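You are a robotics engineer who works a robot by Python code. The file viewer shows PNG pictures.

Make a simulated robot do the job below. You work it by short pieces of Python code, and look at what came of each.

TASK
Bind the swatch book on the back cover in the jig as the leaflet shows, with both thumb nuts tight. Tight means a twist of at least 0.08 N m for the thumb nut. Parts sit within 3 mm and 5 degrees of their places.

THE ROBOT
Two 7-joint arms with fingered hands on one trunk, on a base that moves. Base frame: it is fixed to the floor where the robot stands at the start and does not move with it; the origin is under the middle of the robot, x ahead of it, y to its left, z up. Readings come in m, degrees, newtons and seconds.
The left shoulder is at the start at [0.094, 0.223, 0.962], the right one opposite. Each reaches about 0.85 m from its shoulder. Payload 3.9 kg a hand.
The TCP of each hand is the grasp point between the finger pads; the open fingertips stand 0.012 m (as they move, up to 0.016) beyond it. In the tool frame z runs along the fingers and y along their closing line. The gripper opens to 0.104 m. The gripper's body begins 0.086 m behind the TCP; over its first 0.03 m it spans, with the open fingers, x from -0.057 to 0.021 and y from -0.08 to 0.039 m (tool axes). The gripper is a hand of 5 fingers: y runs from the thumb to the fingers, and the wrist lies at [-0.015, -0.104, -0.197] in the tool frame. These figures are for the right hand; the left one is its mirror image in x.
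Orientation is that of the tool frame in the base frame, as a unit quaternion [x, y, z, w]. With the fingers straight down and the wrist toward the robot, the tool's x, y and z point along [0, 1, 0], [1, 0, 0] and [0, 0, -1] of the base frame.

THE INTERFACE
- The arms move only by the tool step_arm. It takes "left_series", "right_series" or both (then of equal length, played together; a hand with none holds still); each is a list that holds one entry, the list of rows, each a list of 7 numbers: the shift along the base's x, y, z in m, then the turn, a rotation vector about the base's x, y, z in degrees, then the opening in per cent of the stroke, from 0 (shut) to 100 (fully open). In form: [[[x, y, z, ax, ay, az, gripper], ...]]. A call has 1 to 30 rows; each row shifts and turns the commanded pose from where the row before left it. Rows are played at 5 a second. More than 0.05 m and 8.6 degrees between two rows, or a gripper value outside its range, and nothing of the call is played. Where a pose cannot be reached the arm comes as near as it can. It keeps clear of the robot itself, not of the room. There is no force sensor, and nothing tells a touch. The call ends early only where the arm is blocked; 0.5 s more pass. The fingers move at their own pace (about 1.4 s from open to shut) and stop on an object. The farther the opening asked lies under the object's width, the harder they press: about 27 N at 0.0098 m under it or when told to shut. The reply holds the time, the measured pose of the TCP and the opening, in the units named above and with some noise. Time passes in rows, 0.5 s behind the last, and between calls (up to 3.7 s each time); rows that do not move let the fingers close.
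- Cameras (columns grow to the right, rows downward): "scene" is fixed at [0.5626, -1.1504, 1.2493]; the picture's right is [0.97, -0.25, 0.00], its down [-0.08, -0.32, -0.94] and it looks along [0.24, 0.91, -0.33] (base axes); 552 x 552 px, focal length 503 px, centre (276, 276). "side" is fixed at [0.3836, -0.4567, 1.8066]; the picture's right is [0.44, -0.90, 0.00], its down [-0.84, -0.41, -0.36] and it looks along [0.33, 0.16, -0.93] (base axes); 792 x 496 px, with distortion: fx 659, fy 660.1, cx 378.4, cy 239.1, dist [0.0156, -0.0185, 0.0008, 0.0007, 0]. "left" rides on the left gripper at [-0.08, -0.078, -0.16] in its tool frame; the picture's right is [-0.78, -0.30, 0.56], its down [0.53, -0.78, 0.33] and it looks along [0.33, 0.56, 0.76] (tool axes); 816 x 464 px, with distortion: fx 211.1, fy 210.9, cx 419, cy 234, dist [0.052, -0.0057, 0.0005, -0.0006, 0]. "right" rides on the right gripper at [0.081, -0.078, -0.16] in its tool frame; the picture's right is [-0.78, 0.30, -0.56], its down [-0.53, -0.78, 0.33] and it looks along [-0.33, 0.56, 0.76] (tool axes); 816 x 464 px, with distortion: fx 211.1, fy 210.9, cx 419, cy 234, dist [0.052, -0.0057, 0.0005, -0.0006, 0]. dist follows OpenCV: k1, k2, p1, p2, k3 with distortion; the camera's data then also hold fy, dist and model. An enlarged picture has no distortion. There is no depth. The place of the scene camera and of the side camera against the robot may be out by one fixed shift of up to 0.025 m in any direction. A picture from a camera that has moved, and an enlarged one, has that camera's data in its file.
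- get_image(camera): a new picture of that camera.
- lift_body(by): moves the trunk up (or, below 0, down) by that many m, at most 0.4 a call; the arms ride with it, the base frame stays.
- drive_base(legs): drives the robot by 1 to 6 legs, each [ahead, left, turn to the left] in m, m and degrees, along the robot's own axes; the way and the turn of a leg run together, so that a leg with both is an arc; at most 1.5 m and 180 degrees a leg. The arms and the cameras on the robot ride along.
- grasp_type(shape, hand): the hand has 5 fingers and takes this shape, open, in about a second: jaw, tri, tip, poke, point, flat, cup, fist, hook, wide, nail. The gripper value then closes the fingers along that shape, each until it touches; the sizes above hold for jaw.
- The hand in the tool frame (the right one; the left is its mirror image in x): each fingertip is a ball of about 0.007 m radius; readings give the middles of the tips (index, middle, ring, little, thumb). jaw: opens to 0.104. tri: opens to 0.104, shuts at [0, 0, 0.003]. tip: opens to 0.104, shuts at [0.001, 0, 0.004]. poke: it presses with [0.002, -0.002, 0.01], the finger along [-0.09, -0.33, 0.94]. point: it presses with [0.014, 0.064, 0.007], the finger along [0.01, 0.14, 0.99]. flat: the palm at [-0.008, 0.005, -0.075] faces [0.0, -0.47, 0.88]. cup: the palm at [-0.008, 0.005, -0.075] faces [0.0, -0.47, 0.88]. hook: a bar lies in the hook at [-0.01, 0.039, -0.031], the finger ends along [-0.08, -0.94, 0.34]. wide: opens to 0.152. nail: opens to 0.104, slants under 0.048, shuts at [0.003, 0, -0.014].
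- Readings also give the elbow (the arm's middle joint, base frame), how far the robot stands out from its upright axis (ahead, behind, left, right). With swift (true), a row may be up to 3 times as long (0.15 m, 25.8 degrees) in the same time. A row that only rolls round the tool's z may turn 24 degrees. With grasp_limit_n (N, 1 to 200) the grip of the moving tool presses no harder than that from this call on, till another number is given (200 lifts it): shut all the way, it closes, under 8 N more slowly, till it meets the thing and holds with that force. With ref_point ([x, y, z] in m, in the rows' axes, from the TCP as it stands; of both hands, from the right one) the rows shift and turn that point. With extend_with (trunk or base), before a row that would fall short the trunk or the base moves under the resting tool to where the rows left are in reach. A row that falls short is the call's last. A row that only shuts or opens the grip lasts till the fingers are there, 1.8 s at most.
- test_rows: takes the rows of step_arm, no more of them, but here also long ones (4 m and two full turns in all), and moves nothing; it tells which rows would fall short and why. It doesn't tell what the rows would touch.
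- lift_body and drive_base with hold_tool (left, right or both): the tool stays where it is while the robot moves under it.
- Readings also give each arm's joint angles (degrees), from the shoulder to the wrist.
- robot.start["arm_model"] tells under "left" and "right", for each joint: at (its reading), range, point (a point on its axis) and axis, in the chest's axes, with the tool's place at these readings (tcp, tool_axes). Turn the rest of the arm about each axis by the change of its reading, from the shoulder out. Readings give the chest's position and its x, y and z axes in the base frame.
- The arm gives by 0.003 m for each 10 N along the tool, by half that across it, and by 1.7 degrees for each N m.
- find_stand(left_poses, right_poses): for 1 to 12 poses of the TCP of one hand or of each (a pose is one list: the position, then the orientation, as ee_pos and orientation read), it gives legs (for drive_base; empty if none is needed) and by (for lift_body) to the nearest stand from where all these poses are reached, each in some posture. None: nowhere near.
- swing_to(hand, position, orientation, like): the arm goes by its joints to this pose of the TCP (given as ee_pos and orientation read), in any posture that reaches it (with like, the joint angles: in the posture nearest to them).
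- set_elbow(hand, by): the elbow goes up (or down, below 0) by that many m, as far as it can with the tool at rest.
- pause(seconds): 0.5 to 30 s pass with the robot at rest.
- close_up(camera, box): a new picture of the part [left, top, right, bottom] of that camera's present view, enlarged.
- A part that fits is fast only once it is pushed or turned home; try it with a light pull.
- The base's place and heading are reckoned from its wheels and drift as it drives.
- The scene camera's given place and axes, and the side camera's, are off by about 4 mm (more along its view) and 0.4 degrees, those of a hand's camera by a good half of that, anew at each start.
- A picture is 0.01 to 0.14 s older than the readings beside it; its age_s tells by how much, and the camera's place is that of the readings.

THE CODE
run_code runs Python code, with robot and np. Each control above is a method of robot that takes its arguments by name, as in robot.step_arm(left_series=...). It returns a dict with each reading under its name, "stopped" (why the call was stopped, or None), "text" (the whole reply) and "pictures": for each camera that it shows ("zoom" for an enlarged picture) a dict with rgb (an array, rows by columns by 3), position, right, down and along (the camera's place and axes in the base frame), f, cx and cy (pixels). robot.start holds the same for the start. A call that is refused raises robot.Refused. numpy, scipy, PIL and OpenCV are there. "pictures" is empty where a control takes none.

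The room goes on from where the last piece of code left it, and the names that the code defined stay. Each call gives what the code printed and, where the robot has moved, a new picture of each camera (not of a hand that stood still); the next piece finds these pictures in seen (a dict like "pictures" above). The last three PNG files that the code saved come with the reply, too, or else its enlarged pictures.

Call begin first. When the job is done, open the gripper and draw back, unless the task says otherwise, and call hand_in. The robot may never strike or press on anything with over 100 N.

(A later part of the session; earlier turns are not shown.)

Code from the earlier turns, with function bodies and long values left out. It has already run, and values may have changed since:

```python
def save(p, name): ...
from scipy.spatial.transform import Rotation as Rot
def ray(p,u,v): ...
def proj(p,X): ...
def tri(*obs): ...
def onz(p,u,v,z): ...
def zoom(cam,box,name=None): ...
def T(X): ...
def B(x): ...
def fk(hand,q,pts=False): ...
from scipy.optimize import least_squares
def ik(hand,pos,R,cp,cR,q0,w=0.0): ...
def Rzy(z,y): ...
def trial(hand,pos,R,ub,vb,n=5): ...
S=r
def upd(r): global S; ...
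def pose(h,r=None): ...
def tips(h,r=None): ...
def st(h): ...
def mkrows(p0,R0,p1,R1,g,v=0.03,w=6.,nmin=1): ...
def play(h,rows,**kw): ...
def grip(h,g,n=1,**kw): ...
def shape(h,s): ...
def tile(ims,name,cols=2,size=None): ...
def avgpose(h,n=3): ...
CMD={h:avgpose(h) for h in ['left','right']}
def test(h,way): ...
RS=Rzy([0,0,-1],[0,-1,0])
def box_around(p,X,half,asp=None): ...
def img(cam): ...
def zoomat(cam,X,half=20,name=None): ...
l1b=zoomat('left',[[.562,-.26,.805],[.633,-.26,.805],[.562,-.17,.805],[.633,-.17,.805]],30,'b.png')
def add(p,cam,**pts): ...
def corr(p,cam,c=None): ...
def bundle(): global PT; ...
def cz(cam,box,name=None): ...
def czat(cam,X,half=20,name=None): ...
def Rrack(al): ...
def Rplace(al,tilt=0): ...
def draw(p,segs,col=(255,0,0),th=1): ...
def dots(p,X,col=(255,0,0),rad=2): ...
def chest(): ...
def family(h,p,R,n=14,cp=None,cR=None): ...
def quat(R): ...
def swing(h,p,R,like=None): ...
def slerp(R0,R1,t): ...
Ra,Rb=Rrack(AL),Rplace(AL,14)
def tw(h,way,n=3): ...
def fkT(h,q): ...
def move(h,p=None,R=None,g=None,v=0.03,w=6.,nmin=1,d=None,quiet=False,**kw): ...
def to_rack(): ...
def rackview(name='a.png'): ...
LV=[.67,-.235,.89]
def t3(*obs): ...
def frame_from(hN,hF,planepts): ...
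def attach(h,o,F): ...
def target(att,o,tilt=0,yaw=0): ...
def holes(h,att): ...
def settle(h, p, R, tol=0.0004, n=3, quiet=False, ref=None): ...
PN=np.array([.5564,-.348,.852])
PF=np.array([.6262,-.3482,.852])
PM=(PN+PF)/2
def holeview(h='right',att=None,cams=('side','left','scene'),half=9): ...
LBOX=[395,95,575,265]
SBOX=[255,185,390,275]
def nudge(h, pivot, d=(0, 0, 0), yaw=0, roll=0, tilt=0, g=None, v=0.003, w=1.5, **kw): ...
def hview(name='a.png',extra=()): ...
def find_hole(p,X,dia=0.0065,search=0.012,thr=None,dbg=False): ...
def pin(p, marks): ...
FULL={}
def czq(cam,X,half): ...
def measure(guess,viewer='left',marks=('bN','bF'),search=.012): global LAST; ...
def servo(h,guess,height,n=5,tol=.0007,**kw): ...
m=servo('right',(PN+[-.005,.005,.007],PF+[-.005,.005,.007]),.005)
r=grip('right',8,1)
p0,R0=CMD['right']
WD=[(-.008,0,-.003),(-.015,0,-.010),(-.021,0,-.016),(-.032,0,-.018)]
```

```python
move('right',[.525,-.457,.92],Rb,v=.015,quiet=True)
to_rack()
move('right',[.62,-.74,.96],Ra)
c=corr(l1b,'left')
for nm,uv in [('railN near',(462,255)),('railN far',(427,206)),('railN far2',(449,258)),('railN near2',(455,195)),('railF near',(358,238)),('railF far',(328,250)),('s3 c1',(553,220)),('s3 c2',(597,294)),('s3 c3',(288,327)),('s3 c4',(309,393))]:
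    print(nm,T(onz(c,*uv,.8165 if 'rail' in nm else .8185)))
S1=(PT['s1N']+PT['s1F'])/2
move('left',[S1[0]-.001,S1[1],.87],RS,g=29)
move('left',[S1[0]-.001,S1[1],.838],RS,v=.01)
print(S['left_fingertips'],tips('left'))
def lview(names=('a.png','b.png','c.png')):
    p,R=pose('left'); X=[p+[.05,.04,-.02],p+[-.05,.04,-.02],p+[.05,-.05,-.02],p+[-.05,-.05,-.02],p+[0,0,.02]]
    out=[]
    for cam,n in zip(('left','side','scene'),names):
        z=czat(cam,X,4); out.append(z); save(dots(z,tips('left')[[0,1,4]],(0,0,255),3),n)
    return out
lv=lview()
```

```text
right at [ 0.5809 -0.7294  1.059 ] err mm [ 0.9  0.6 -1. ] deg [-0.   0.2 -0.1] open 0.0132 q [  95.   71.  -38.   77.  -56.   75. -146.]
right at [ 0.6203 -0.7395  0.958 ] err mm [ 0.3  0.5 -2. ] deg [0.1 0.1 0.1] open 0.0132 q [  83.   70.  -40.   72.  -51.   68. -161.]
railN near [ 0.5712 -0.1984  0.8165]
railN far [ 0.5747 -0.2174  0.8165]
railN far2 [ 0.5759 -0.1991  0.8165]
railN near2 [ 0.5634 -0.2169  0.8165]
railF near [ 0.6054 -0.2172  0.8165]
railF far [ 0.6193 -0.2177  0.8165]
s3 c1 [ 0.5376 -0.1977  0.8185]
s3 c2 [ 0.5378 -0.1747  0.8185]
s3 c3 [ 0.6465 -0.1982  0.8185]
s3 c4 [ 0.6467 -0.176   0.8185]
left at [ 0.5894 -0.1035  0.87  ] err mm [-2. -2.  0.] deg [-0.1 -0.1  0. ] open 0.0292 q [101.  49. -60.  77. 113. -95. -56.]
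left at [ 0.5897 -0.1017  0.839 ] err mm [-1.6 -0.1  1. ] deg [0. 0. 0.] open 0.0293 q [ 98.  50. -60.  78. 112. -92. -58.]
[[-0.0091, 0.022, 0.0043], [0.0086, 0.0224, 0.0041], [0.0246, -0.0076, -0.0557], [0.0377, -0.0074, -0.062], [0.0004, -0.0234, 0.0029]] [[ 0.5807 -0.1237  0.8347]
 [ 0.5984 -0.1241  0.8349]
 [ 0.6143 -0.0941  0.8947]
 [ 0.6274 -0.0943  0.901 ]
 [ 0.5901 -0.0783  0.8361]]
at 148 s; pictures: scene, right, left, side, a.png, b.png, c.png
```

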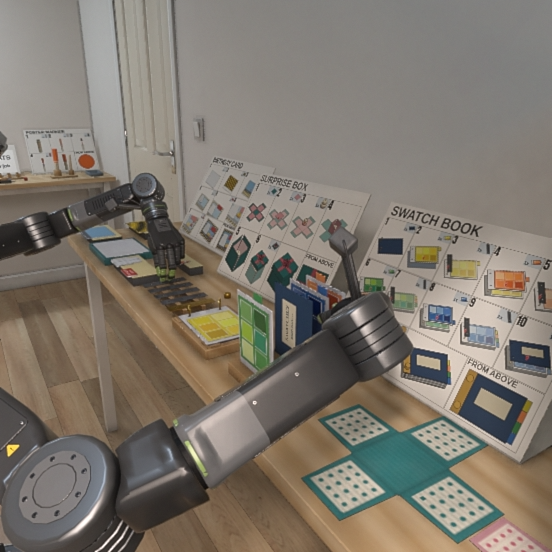

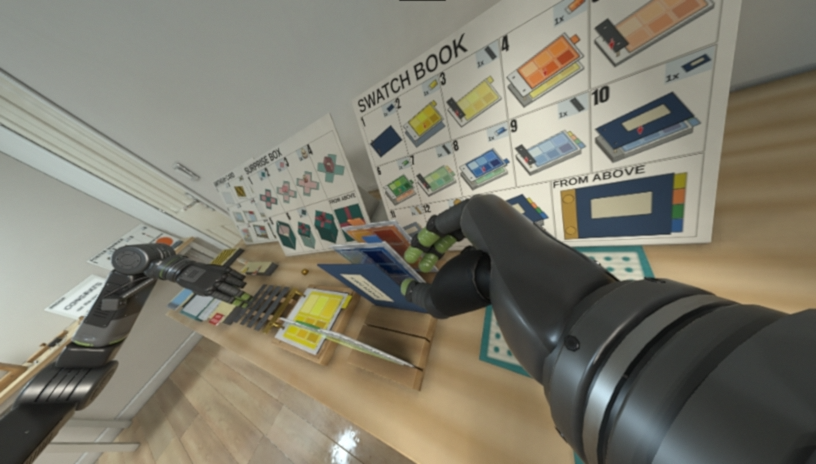

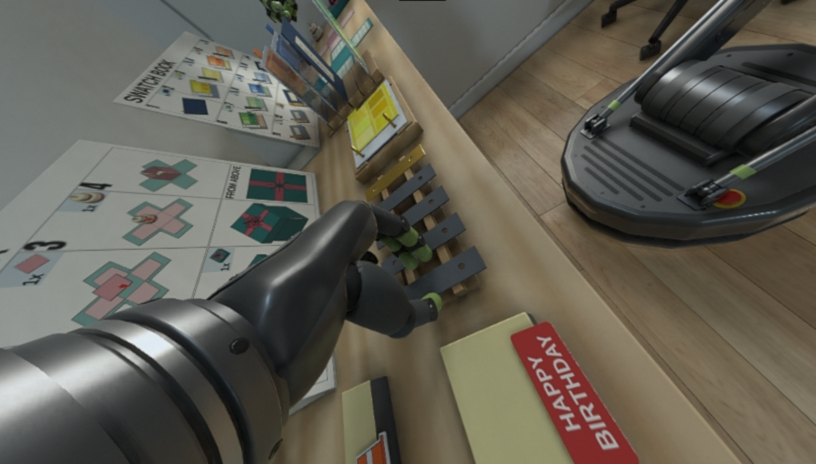

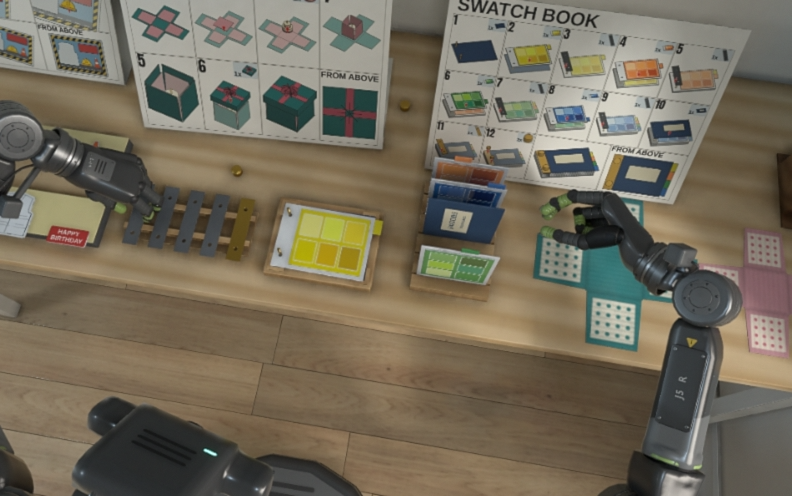

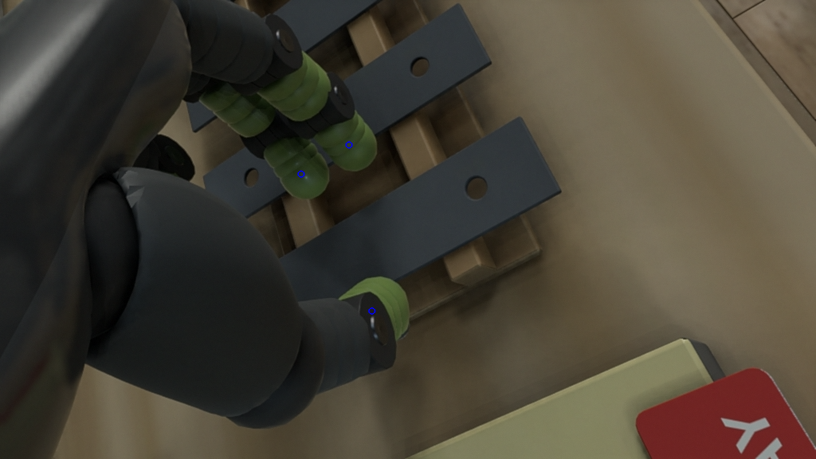

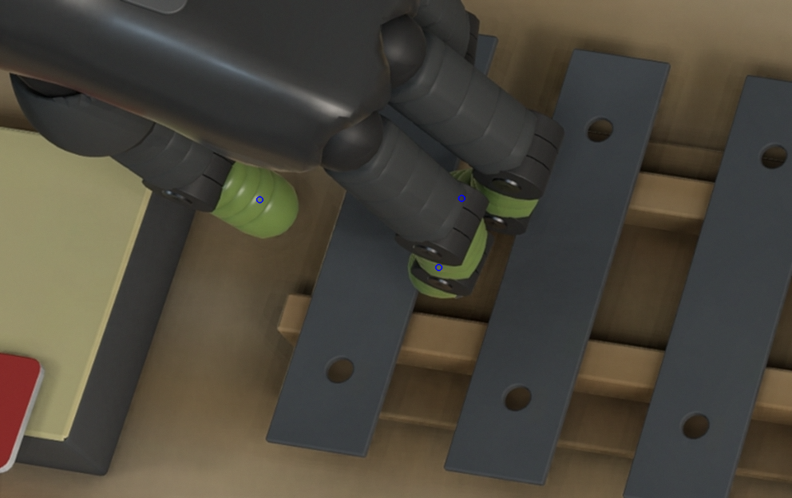

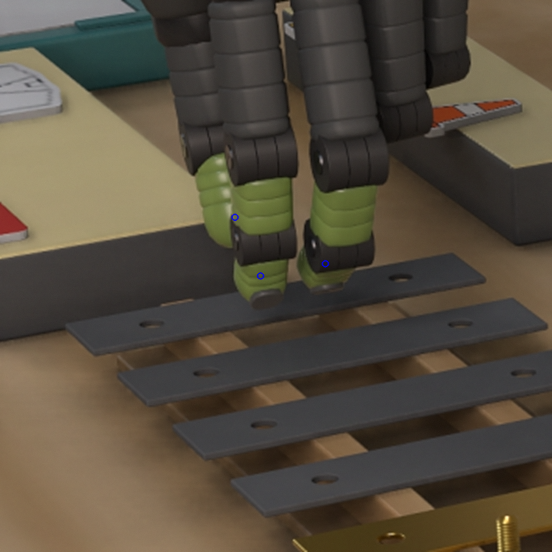

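```python
pm,_=pose('left'); CMD['left']=(pm,RS)
move('left',[S1[0]-.0003,S1[1]+.001,.832],RS,g=27,v=.005)
move('left',[S1[0]-.0003,S1[1]+.001,.8215],RS,v=.003)
print(tips('left')[[0,1,4]])
lv=lview()
r=grip('left',0,2,grasp_limit_n=10); print(r['left_opening'],r['left_fingertips'])
z=czat('left',[PT['s1N'],PT['s1F'],PT['s2N']],25,'b.png')
```

```text
left at [ 0.5917 -0.1014  0.8309] err mm [-0.4 -0.9 -1.1] deg [-0.1  0.   0. ] open 0.0277 q [ 97.  50. -60.  78. 112. -92. -59.]
left at [ 0.5906 -0.1018  0.8224] err mm [-1.4 -1.3  0.9] deg [-0.3 -0.2  0. ] open 0.0276 q [ 96.  50. -60.  79. 111. -91. -59.]
[[ 0.5834 -0.1234  0.8184]
 [ 0.5991 -0.1224  0.8185]
 [ 0.5912 -0.0797  0.8197]]
0.0195 [[-0.0072, 0.0162, 0.0037], [0.0087, 0.0168, 0.0046], [0.0241, -0.0073, -0.0629], [0.0354, -0.0082, -0.068], [0.0002, -0.019, 0.0028]]
at 152 s; pictures: scene, left, side, a.png, c.png, b.png
```

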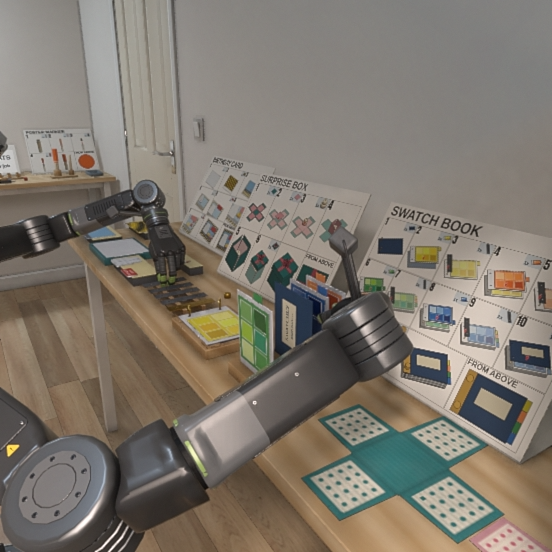

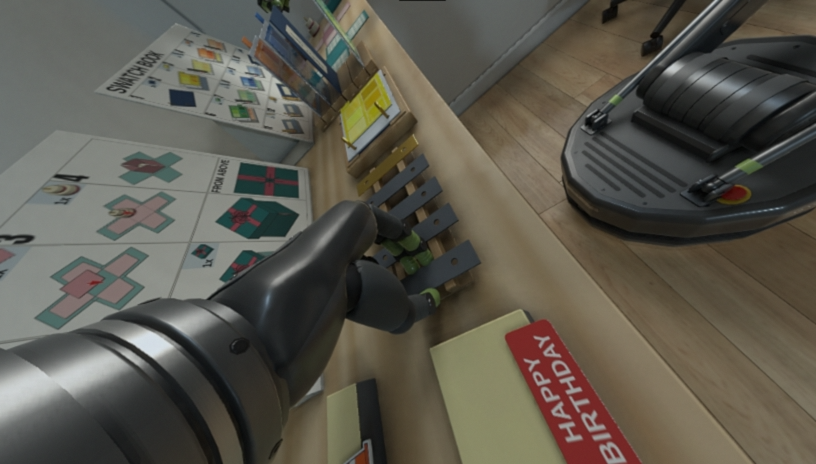

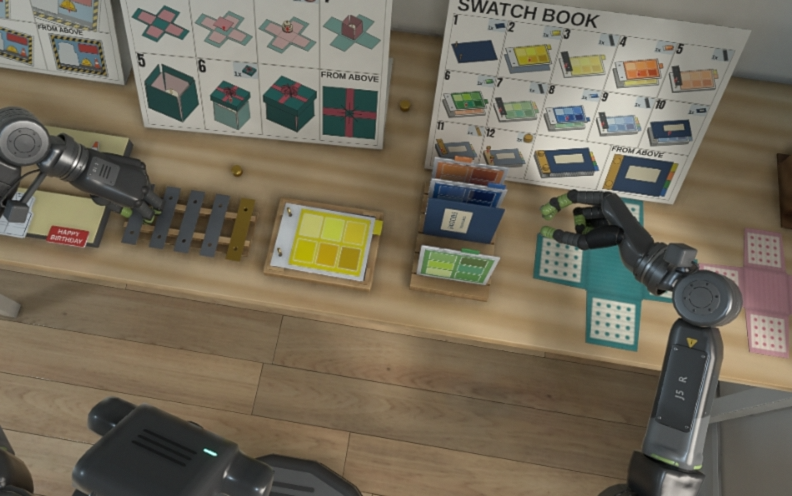

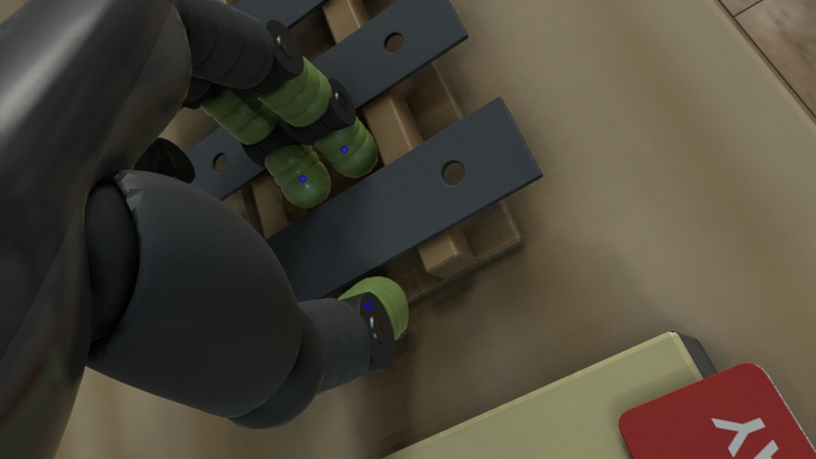

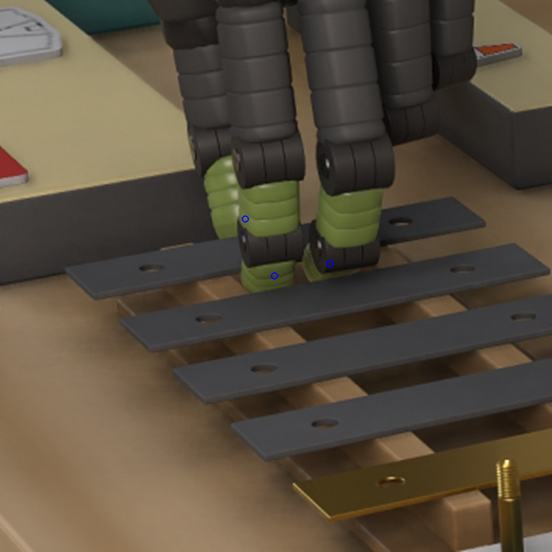

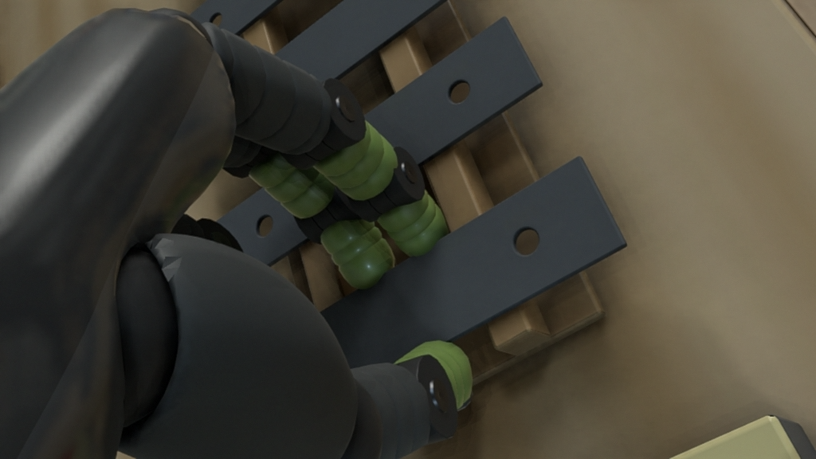

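```python
move('left',d=[0,0,.02],v=.005)
print(S['left_opening'],S['left_fingertips'])
move('left',[S1[0],S1[1],.88],v=.015,quiet=True)
move('left',[PM[0],PM[1],.88],v=.02)
move('left',[PM[0],PM[1],.868],v=.006)
print(S['left_opening'],S['left_fingertips'])
lv=lview()
```

```text
left at [ 0.5933 -0.1016  0.8397] err mm [ 1.3 -1.1 -1.8] deg [0. 0. 0.] open 0.0195 q [ 98.  50. -61.  78. 112. -92. -58.]
0.0195 [[-0.0072, 0.0162, 0.0037], [0.0094, 0.0171, 0.0035], [0.0257, -0.0041, -0.066], [0.0372, -0.0054, -0.0716], [0.0002, -0.019, 0.0028]]
left at [ 0.5904 -0.3504  0.8787] err mm [-0.9 -2.3 -1.3] deg [ 0.   0.1 -0.1] open 0.0195 q [106.  22. -66.  78. 105. -82. -33.]
left at [ 0.5898 -0.3495  0.8674] err mm [-1.5 -1.4 -0.6] deg [-0.  -0.1  0. ] open 0.0195 q [105.  22. -67.  79. 104. -80. -33.]
0.0195 [[-0.0072, 0.0162, 0.0037], [0.0094, 0.0171, 0.0035], [0.0257, -0.0041, -0.066], [0.0372, -0.0054, -0.0716], [0.0002, -0.019, 0.0028]]
at 158 s; pictures: scene, left, side, a.png, b.png, c.png
```

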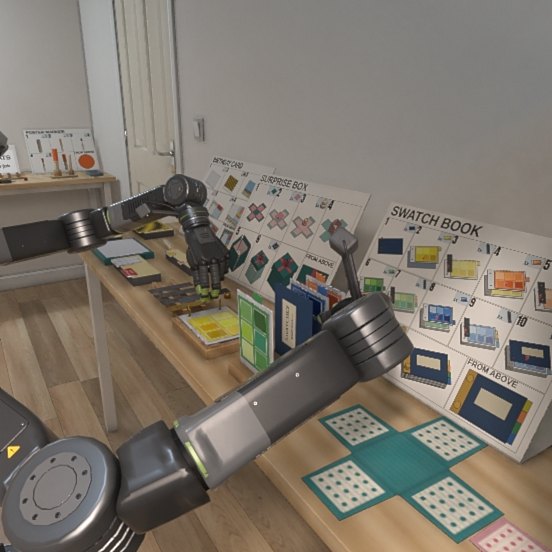

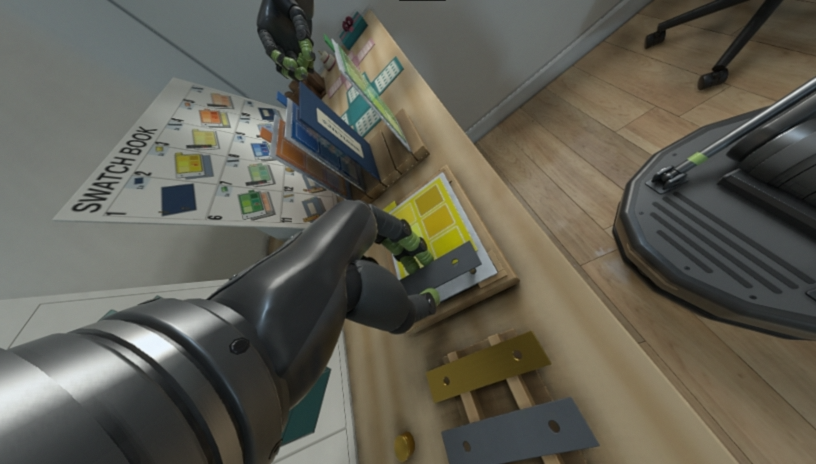

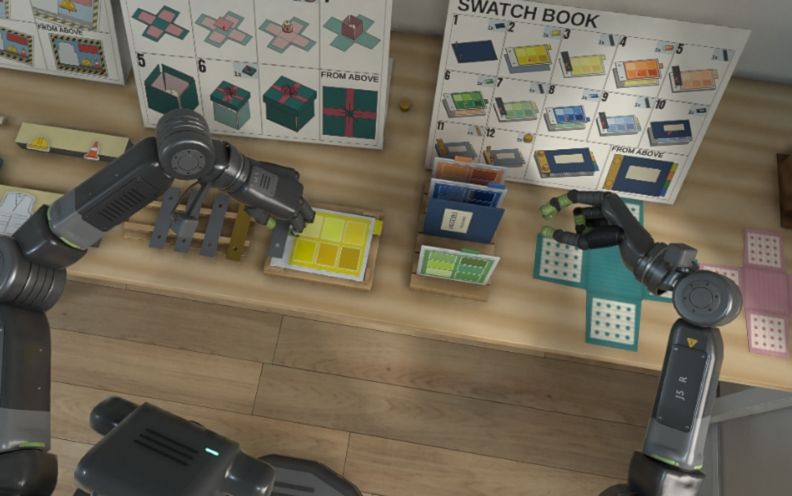

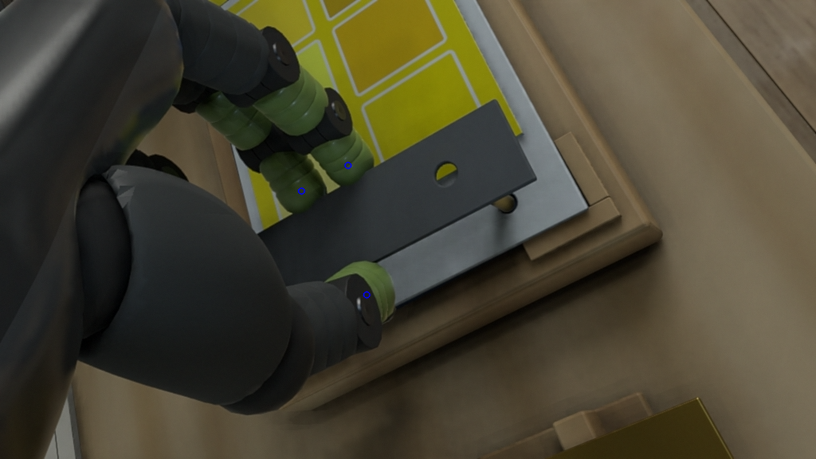

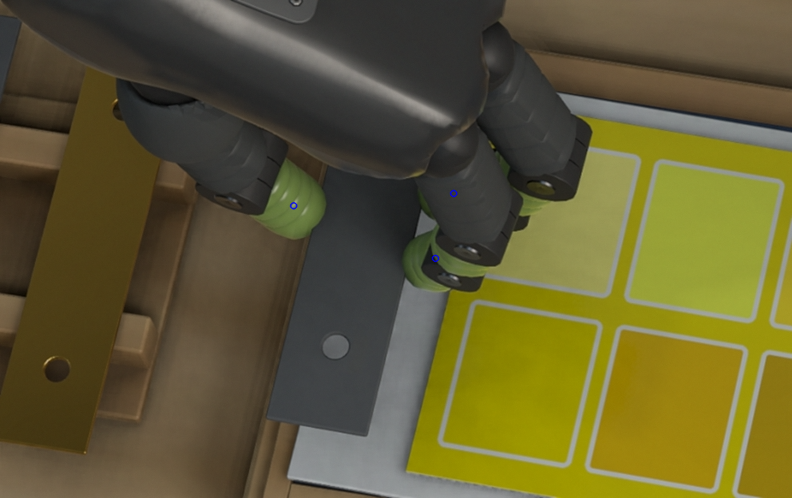

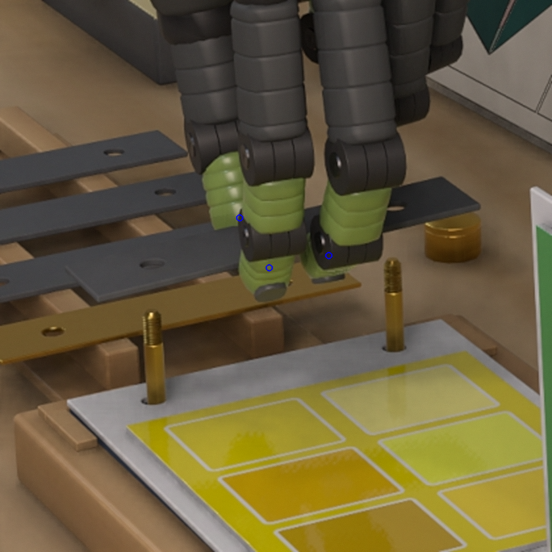

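```python
print('posts in scene',proj(lv[2],B(np.array([PN,PF]))),'seen (152,311),(392,258)')
SW=.0113; SL=.0548
MODEL=dict(hN=(-.035,0,0),hF=(.035,0,0),NL=(-SL,SW,0),NR=(-SL,-SW,0),FL=(SL,SW,0),FR=(SL,-SW,0))
def fitpose(obs,o0,lines=(),model=None,prior=None):
    model=model or MODEL
    def f(x):
        F=Rot.from_rotvec(x[3:]).as_matrix(); res=[]
        for p,k,uv,*w in obs:
            X=B(x[:3]+F@np.array(model[k])); s=((X-p['position'])@p['along'])/p['f']*1000
            res+=list((proj(p,X)[0]-np.array(uv))*s*(w[0] if w else 1))
        for p,k1,k2,uv in lines:
            X=B(np.array([x[:3]+F@np.array(model[k]) for k in (k1,k2)])); a,b=proj(p,X); s=((X[0]-p['position'])@p['along'])/p['f']*1000
            d=(b-a)/np.linalg.norm(b-a); e=np.array(uv)-a; res.append((d[0]*e[1]-d[1]*e[0])*s)
        res+=list(x[3:]*1.0)
        return np.array(res)
    s=least_squares(f,np.r_[o0,0,0,0],x_scale=.001,loss='soft_l1',f_scale=.5)
    F=Rot.from_rotvec(s.x[3:]).as_matrix(); o=s.x[:3]
    print('res',np.round(s.fun[:-3],1)); print('N',np.round((o-.035*F[:,0]-PN)*1000,1),'F',np.round((o+.035*F[:,0]-PF)*1000,1),'rot',np.round(np.degrees(s.x[3:]),1))
    return o,F
L_,Sd,Sc=lv
o,F=fitpose([(Sd,'hN',(335.5,346)),(Sd,'NL',(267,418)),(Sd,'NR',(367,435)),(Sc,'hN',(152,263)),(Sc,'NL',(66,265)),(Sc,'NR',(99,296)),(Sc,'FL',(444,177)),(Sc,'FR',(480,206)),
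   (L_,'hN',(446,173),.4),(L_,'NR',(496,100),.4),(L_,'NL',(536,178),.4)],PM+[0,0,.015],lines=[(Sd,'NL','FL',(329,167)),(Sd,'NR','FR',(420,200))])
```

```text
posts in scene [[150.5189 307.2839]
 [392.0408 255.2554]] seen (152,311),(392,258)
res [ 0.2 -0.2  0.5 -0.2 -0.3 -0.2  0.   0.2 -0.4 -0.  -0.6  0.1 -0.2  0.1  0.1 -0.1 -0.   0.3 -0.   0.2 -0.2 -0.1 -0.  -0. ]
N [ 1.3  0.3 11.9] F [ 1.5 -0.3 13.8] rot [ 2.5 -1.6 -0.6]
at 158 s; pictures: none, as the robot has not moved
```

```python
def correct(h,o,F,height,v=.004):
    ex=F[:,0]; yaw=np.degrees(np.arctan2((PF-PN)[1],(PF-PN)[0])-np.arctan2(ex[1],ex[0])); roll=np.degrees(np.arcsin(ex[2]))
    return nudge(h,o,d=PM+[0,0,height]-o,yaw=yaw,roll=roll,v=v)
def sview():
    X=[PN+[-.022,.015,0],PN+[-.022,-.015,0],PF+[.022,.015,0.01],PF+[.022,-.015,0],PN-[0,0,.025]]
    out=[]
    for cam,n in zip(('left','side','scene'),('a.png','b.png','c.png')):
        z=czat(cam,X,4); out.append(z); save(dots(z,[PN,PF],(0,255,0),1),n)
    return out
correct('left',o,F,.003)
L_,Sd,Sc=sview()
```

```text
left at [ 0.588  -0.3494  0.8573] err mm [-2.  -1.3 -0.9] deg [ 0.1 -0.1  0. ] open 0.0195 q [104.  22. -67.  78. 104. -80. -33.]
at 159 s; pictures: scene, left, side, a.png, b.png, c.png
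```

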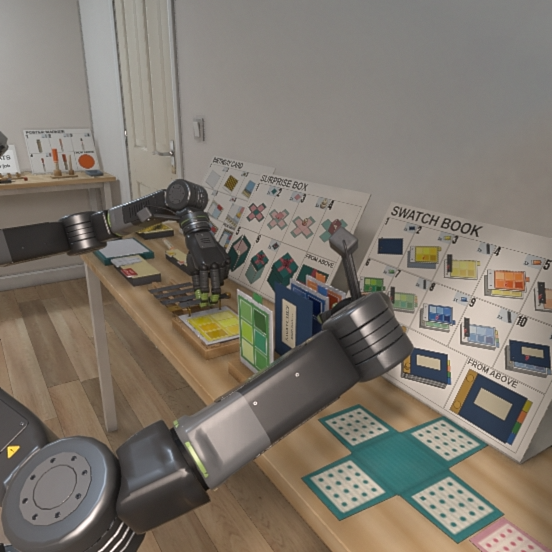

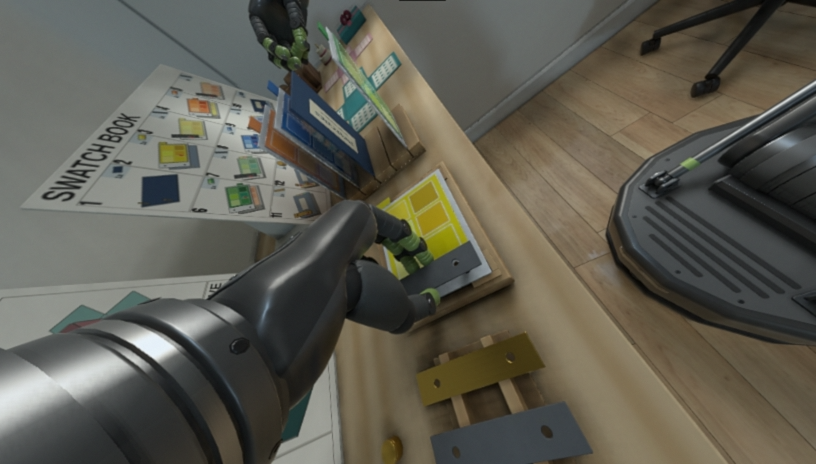

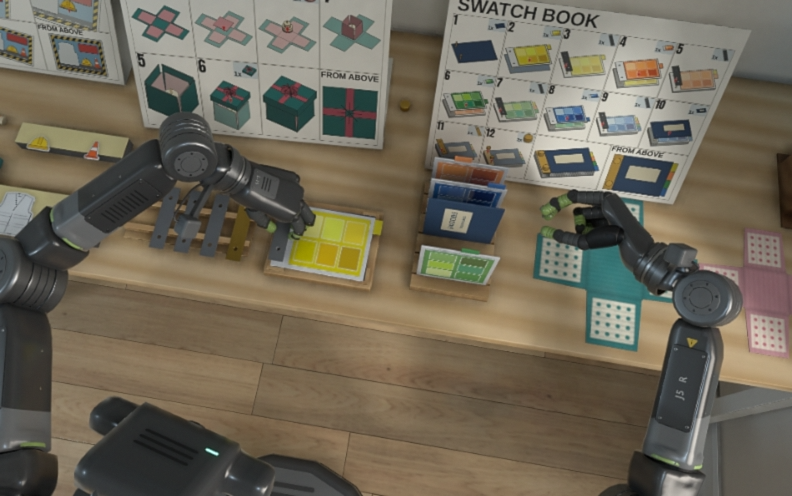

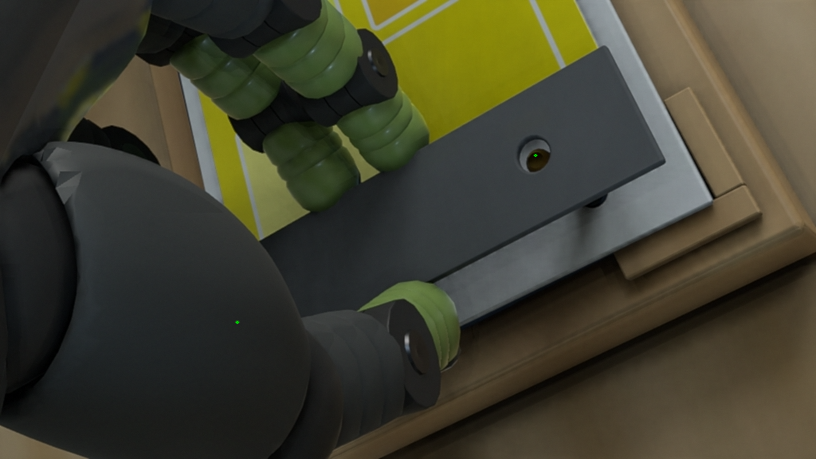

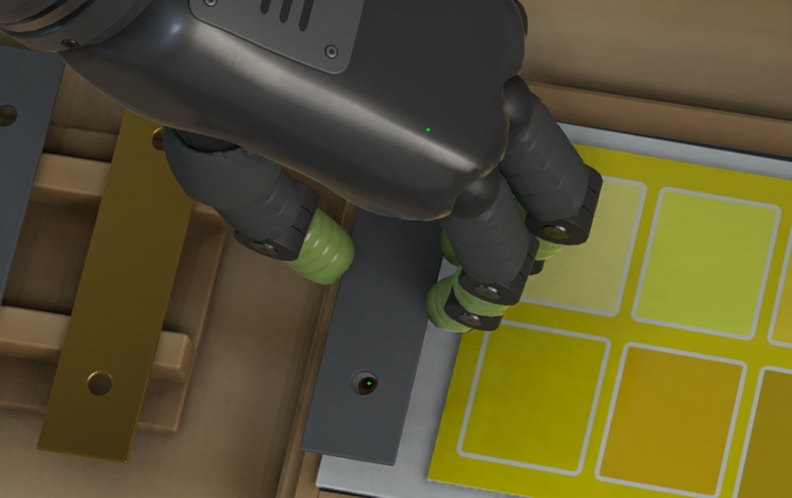

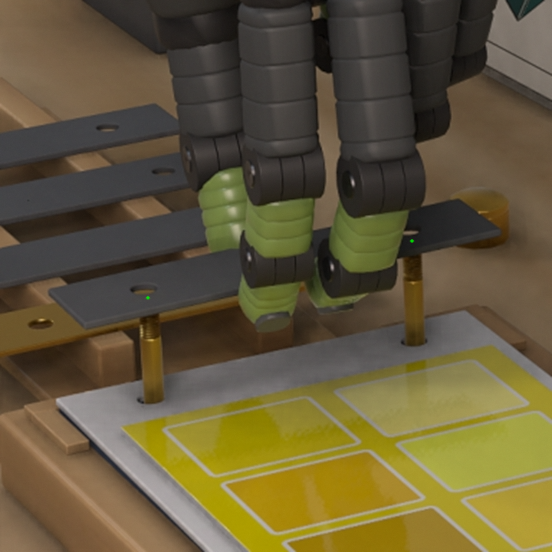

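```python
o,F=fitpose([(Sd,'hN',(364,382)),(Sd,'NL',(302,448)),(Sd,'NR',(393,463)),(Sc,'hN',(144,289)),(Sc,'NL',(50,290)),(Sc,'NR',(87,323)),(Sc,'FL',(459,199)),(Sc,'FR',(499,229)),
   (L_,'hN',(534,154),.3),(L_,'NR',(604,46),.3),(L_,'NL',(665,160),.3)],PM+[0,0,.003],lines=[(Sd,'NL','FL',(358,208)),(Sd,'NR','FR',(444,235))])
correct('left',o,F,.002)
move('left',d=[0,0,-.010],v=.003)
L_,Sd,Sc=sview()
```

```text
res [ 0.1 -0.3  0.2  0.1 -0.  -0.1  0.1  0.  -0.4  0.  -0.5  0.1  0.1  0.   0.5  0.  -0.   0.   0.1 -0.  -0.1 -0.2  0.1  0.3]
N [-0.4  0.7  2. ] F [-0.2  1.2  2.4] rot [ 1.5 -0.4  0.3]
left at [ 0.5897 -0.3501  0.8569] err mm [-0.6 -1.1 -1.1] deg [-0.3  0.1 -0. ] open 0.0195 q [104.  22. -67.  78. 104. -81. -34.]
left at [ 0.5911 -0.3509  0.8472] err mm [ 0.8 -1.8 -0.8] deg [-0.3 -0.2  0.1] open 0.0195 q [103.  22. -67.  78. 104. -80. -34.]
at 161 s; pictures: scene, left, side, a.png, b.png, c.png
```

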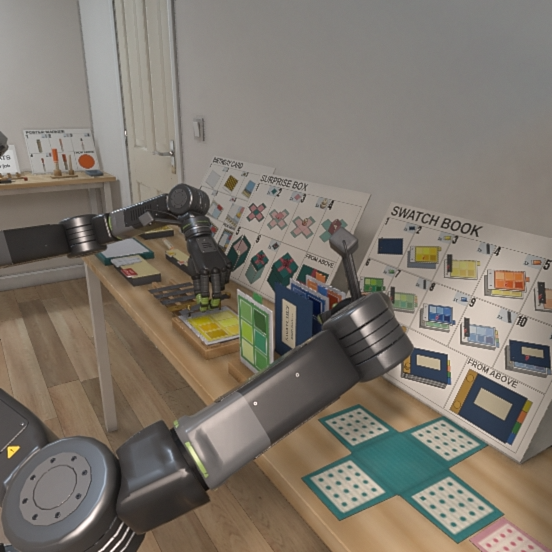

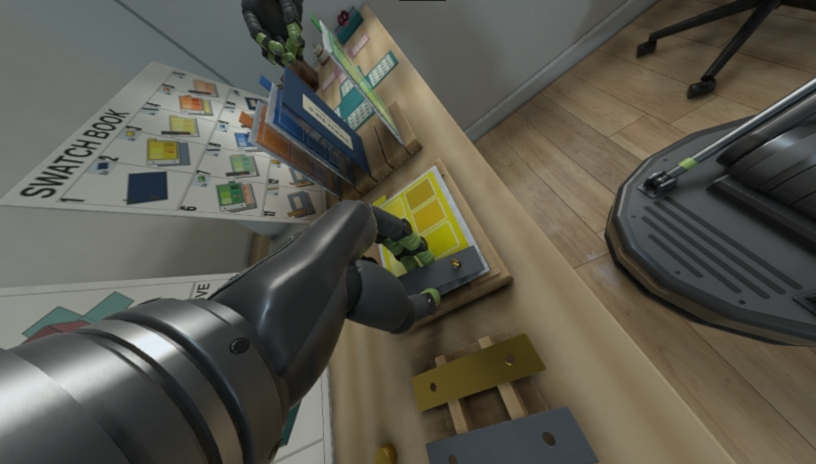

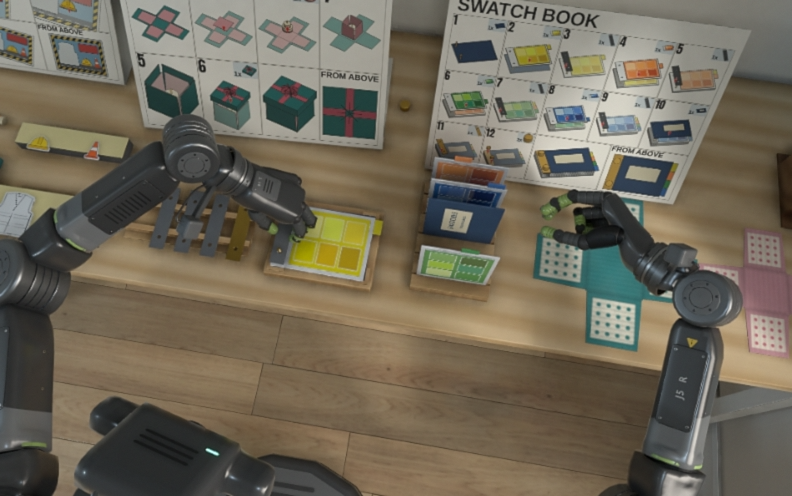

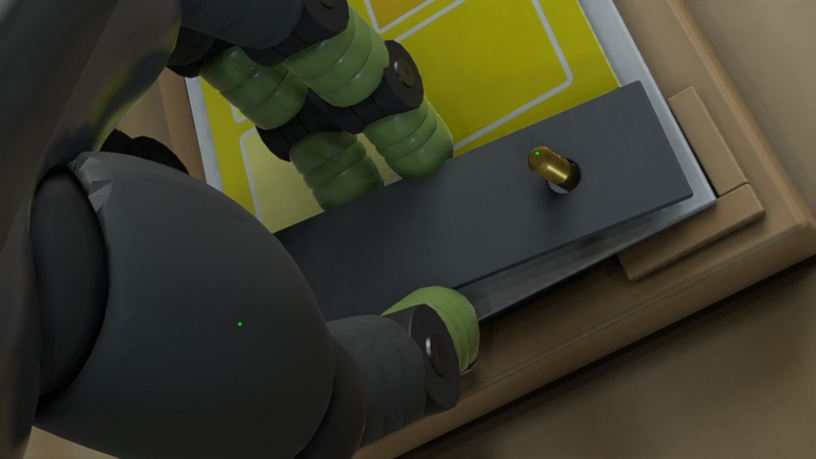

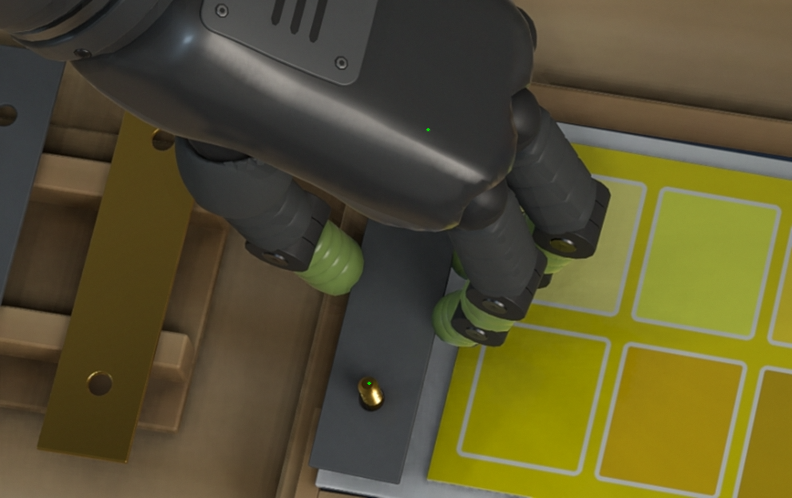

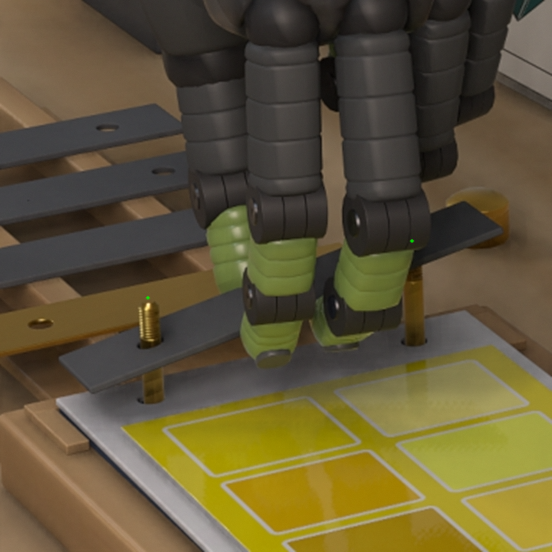

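```python
o,F=fitpose([(Sd,'hN',(371,399)),(Sd,'NL',(312,466)),(Sd,'NR',(401,483)),(Sc,'hN',(149,342)),(Sc,'NL',(60,357)),(Sc,'NR',(88,389)),(Sc,'FL',(465,202)),(Sc,'FR',(501,232)),
   (L_,'hN',(563,176),.3),(L_,'NR',(639,81),.3),(L_,'NL',(693,196),.3)],PM+[0,0,-.003],lines=[(Sd,'NL','FL',(368,220)),(Sd,'NR','FR',(452,245))])
print(S['left_fingertips'])
zr=czat('right',[PN,PF,PN-[0,0,.02]],20,'a.png')
```

```text
res [ 0.3 -0.2 -0.2  0.1 -0.6  0.   0.2  0.3 -0.8 -0.1  0.3 -0.  -0.2  0.1  0.4 -0.3  0.1 -0.1  0.1 -0.1 -0.  -0.5  0.  -0.1]
N [  0.2   0.9 -12.3] F [-0.6 -1.4 -0.3] rot [-0.4 -9.9 -2.1]
[[-0.0092, 0.0162, 0.0038], [0.0094, 0.0171, 0.0035], [0.0257, -0.0041, -0.066], [0.0372, -0.0054, -0.0716], [0.0002, -0.019, 0.0028]]
at 161 s; pictures: a.png
```

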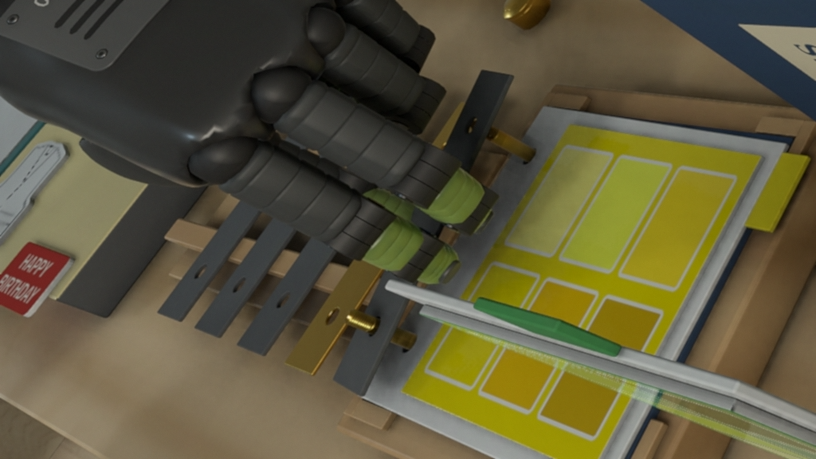

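```python
piv=o-.035*F[:,0]
nudge('left',piv,d=(0.0003,0,0.0005),yaw=1.5)
nudge('left',piv,roll=4,w=1.5)
L_,Sd,Sc=sview()
zr=czat('right',[PN,PF,PN-[0,0,.02]],12,'a.png')
```

```text
left at [ 0.5916 -0.3508  0.8477] err mm [ 0.9 -2.7 -0.8] deg [-0.1  0.2 -0. ] open 0.0203 q [103.  23. -67.  79. 103. -80. -32.]
left at [ 0.5906 -0.3485  0.8443] err mm [-0.6 -0.4 -1.8] deg [-0.2 -0.   0. ] open 0.0204 q [103.  21. -67.  75. 105. -82. -33.]
at 162 s; pictures: scene, left, side, b.png, c.png, a.png
```

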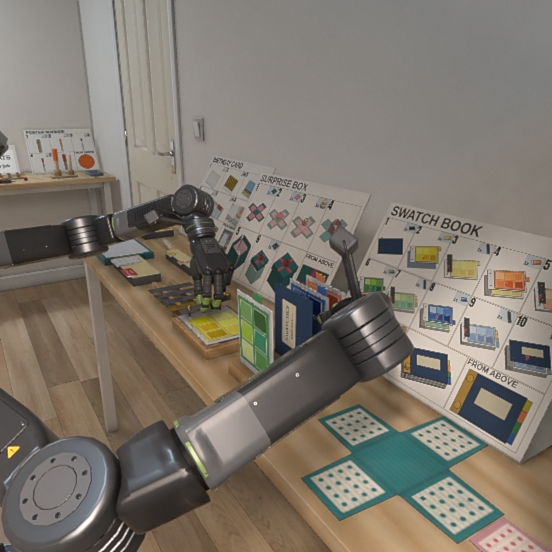

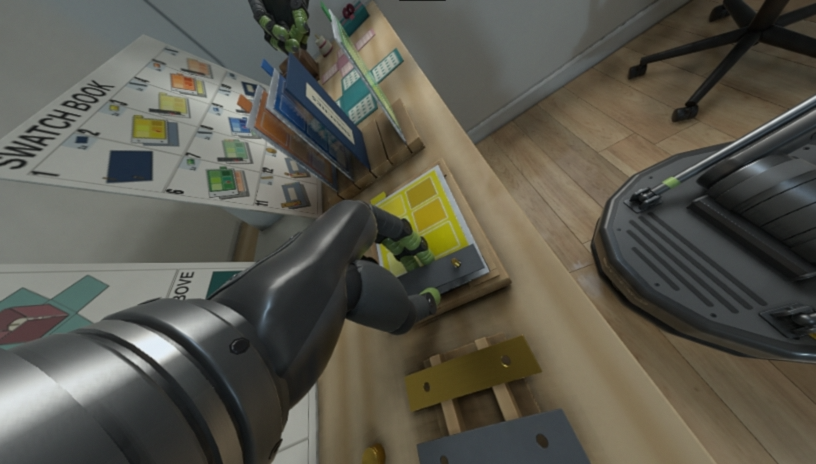

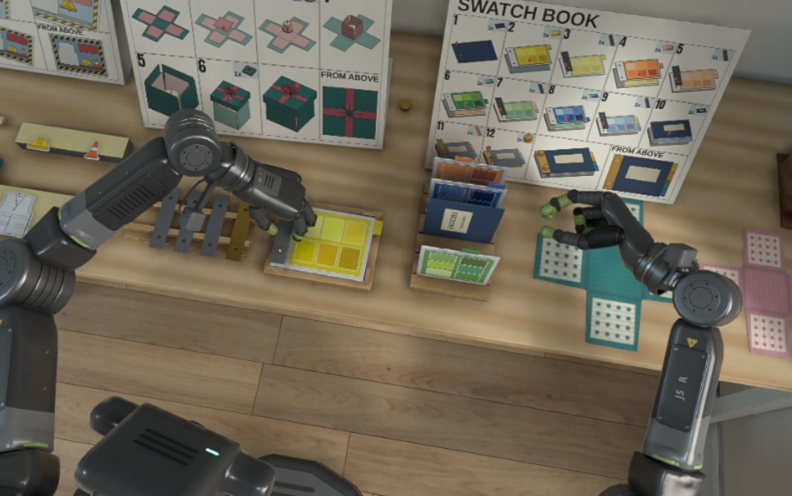

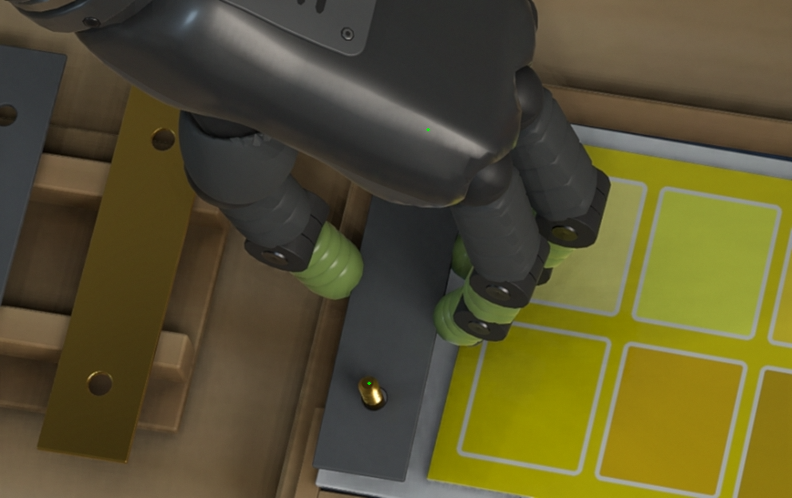

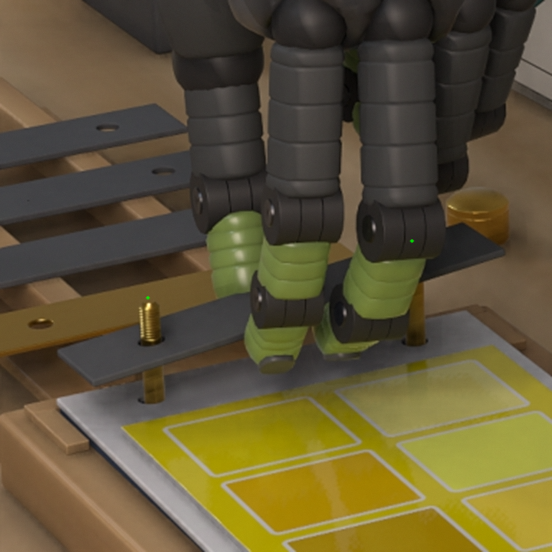

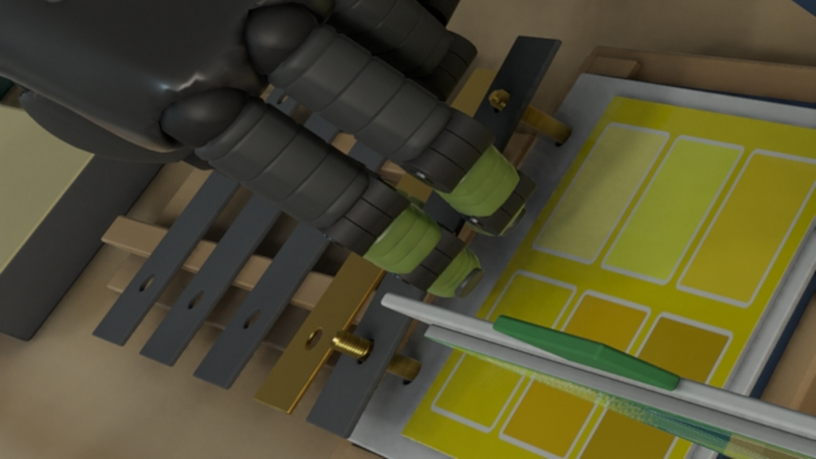

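```python
nudge('left',piv,d=(0,0,-.002),roll=3,w=1.5)
grip('left',29,2)
move('left',d=[0,0,.04],v=.01)
FULL.clear()
move('left',LV,RS)
zs=cz('side',SBOX,'a.png'); zsc=cz('scene',[165,285,250,370],'b.png'); zl=cz('left',LBOX,'c.png')
```

```text
left at [ 0.5908 -0.3489  0.8413] err mm [-0.7 -0.7 -1. ] deg [-0.1 -0.1  0.2] open 0.0204 q [102.  20. -67.  72. 107. -84. -33.]
left at [ 0.5921 -0.3501  0.8807] err mm [ 0.6 -2.  -1.6] deg [-0. -0.  0.] open 0.0302 q [107.  19. -66.  69. 109. -86. -32.]
left at [ 0.6696 -0.2363  0.8892] err mm [-0.4 -1.3 -0.8] deg [-0.2  0.3  0.1] open 0.0302 q [110.  24. -65.  53. 108. -92. -56.]
at 167 s; pictures: scene, left, side, a.png, b.png, c.png
```

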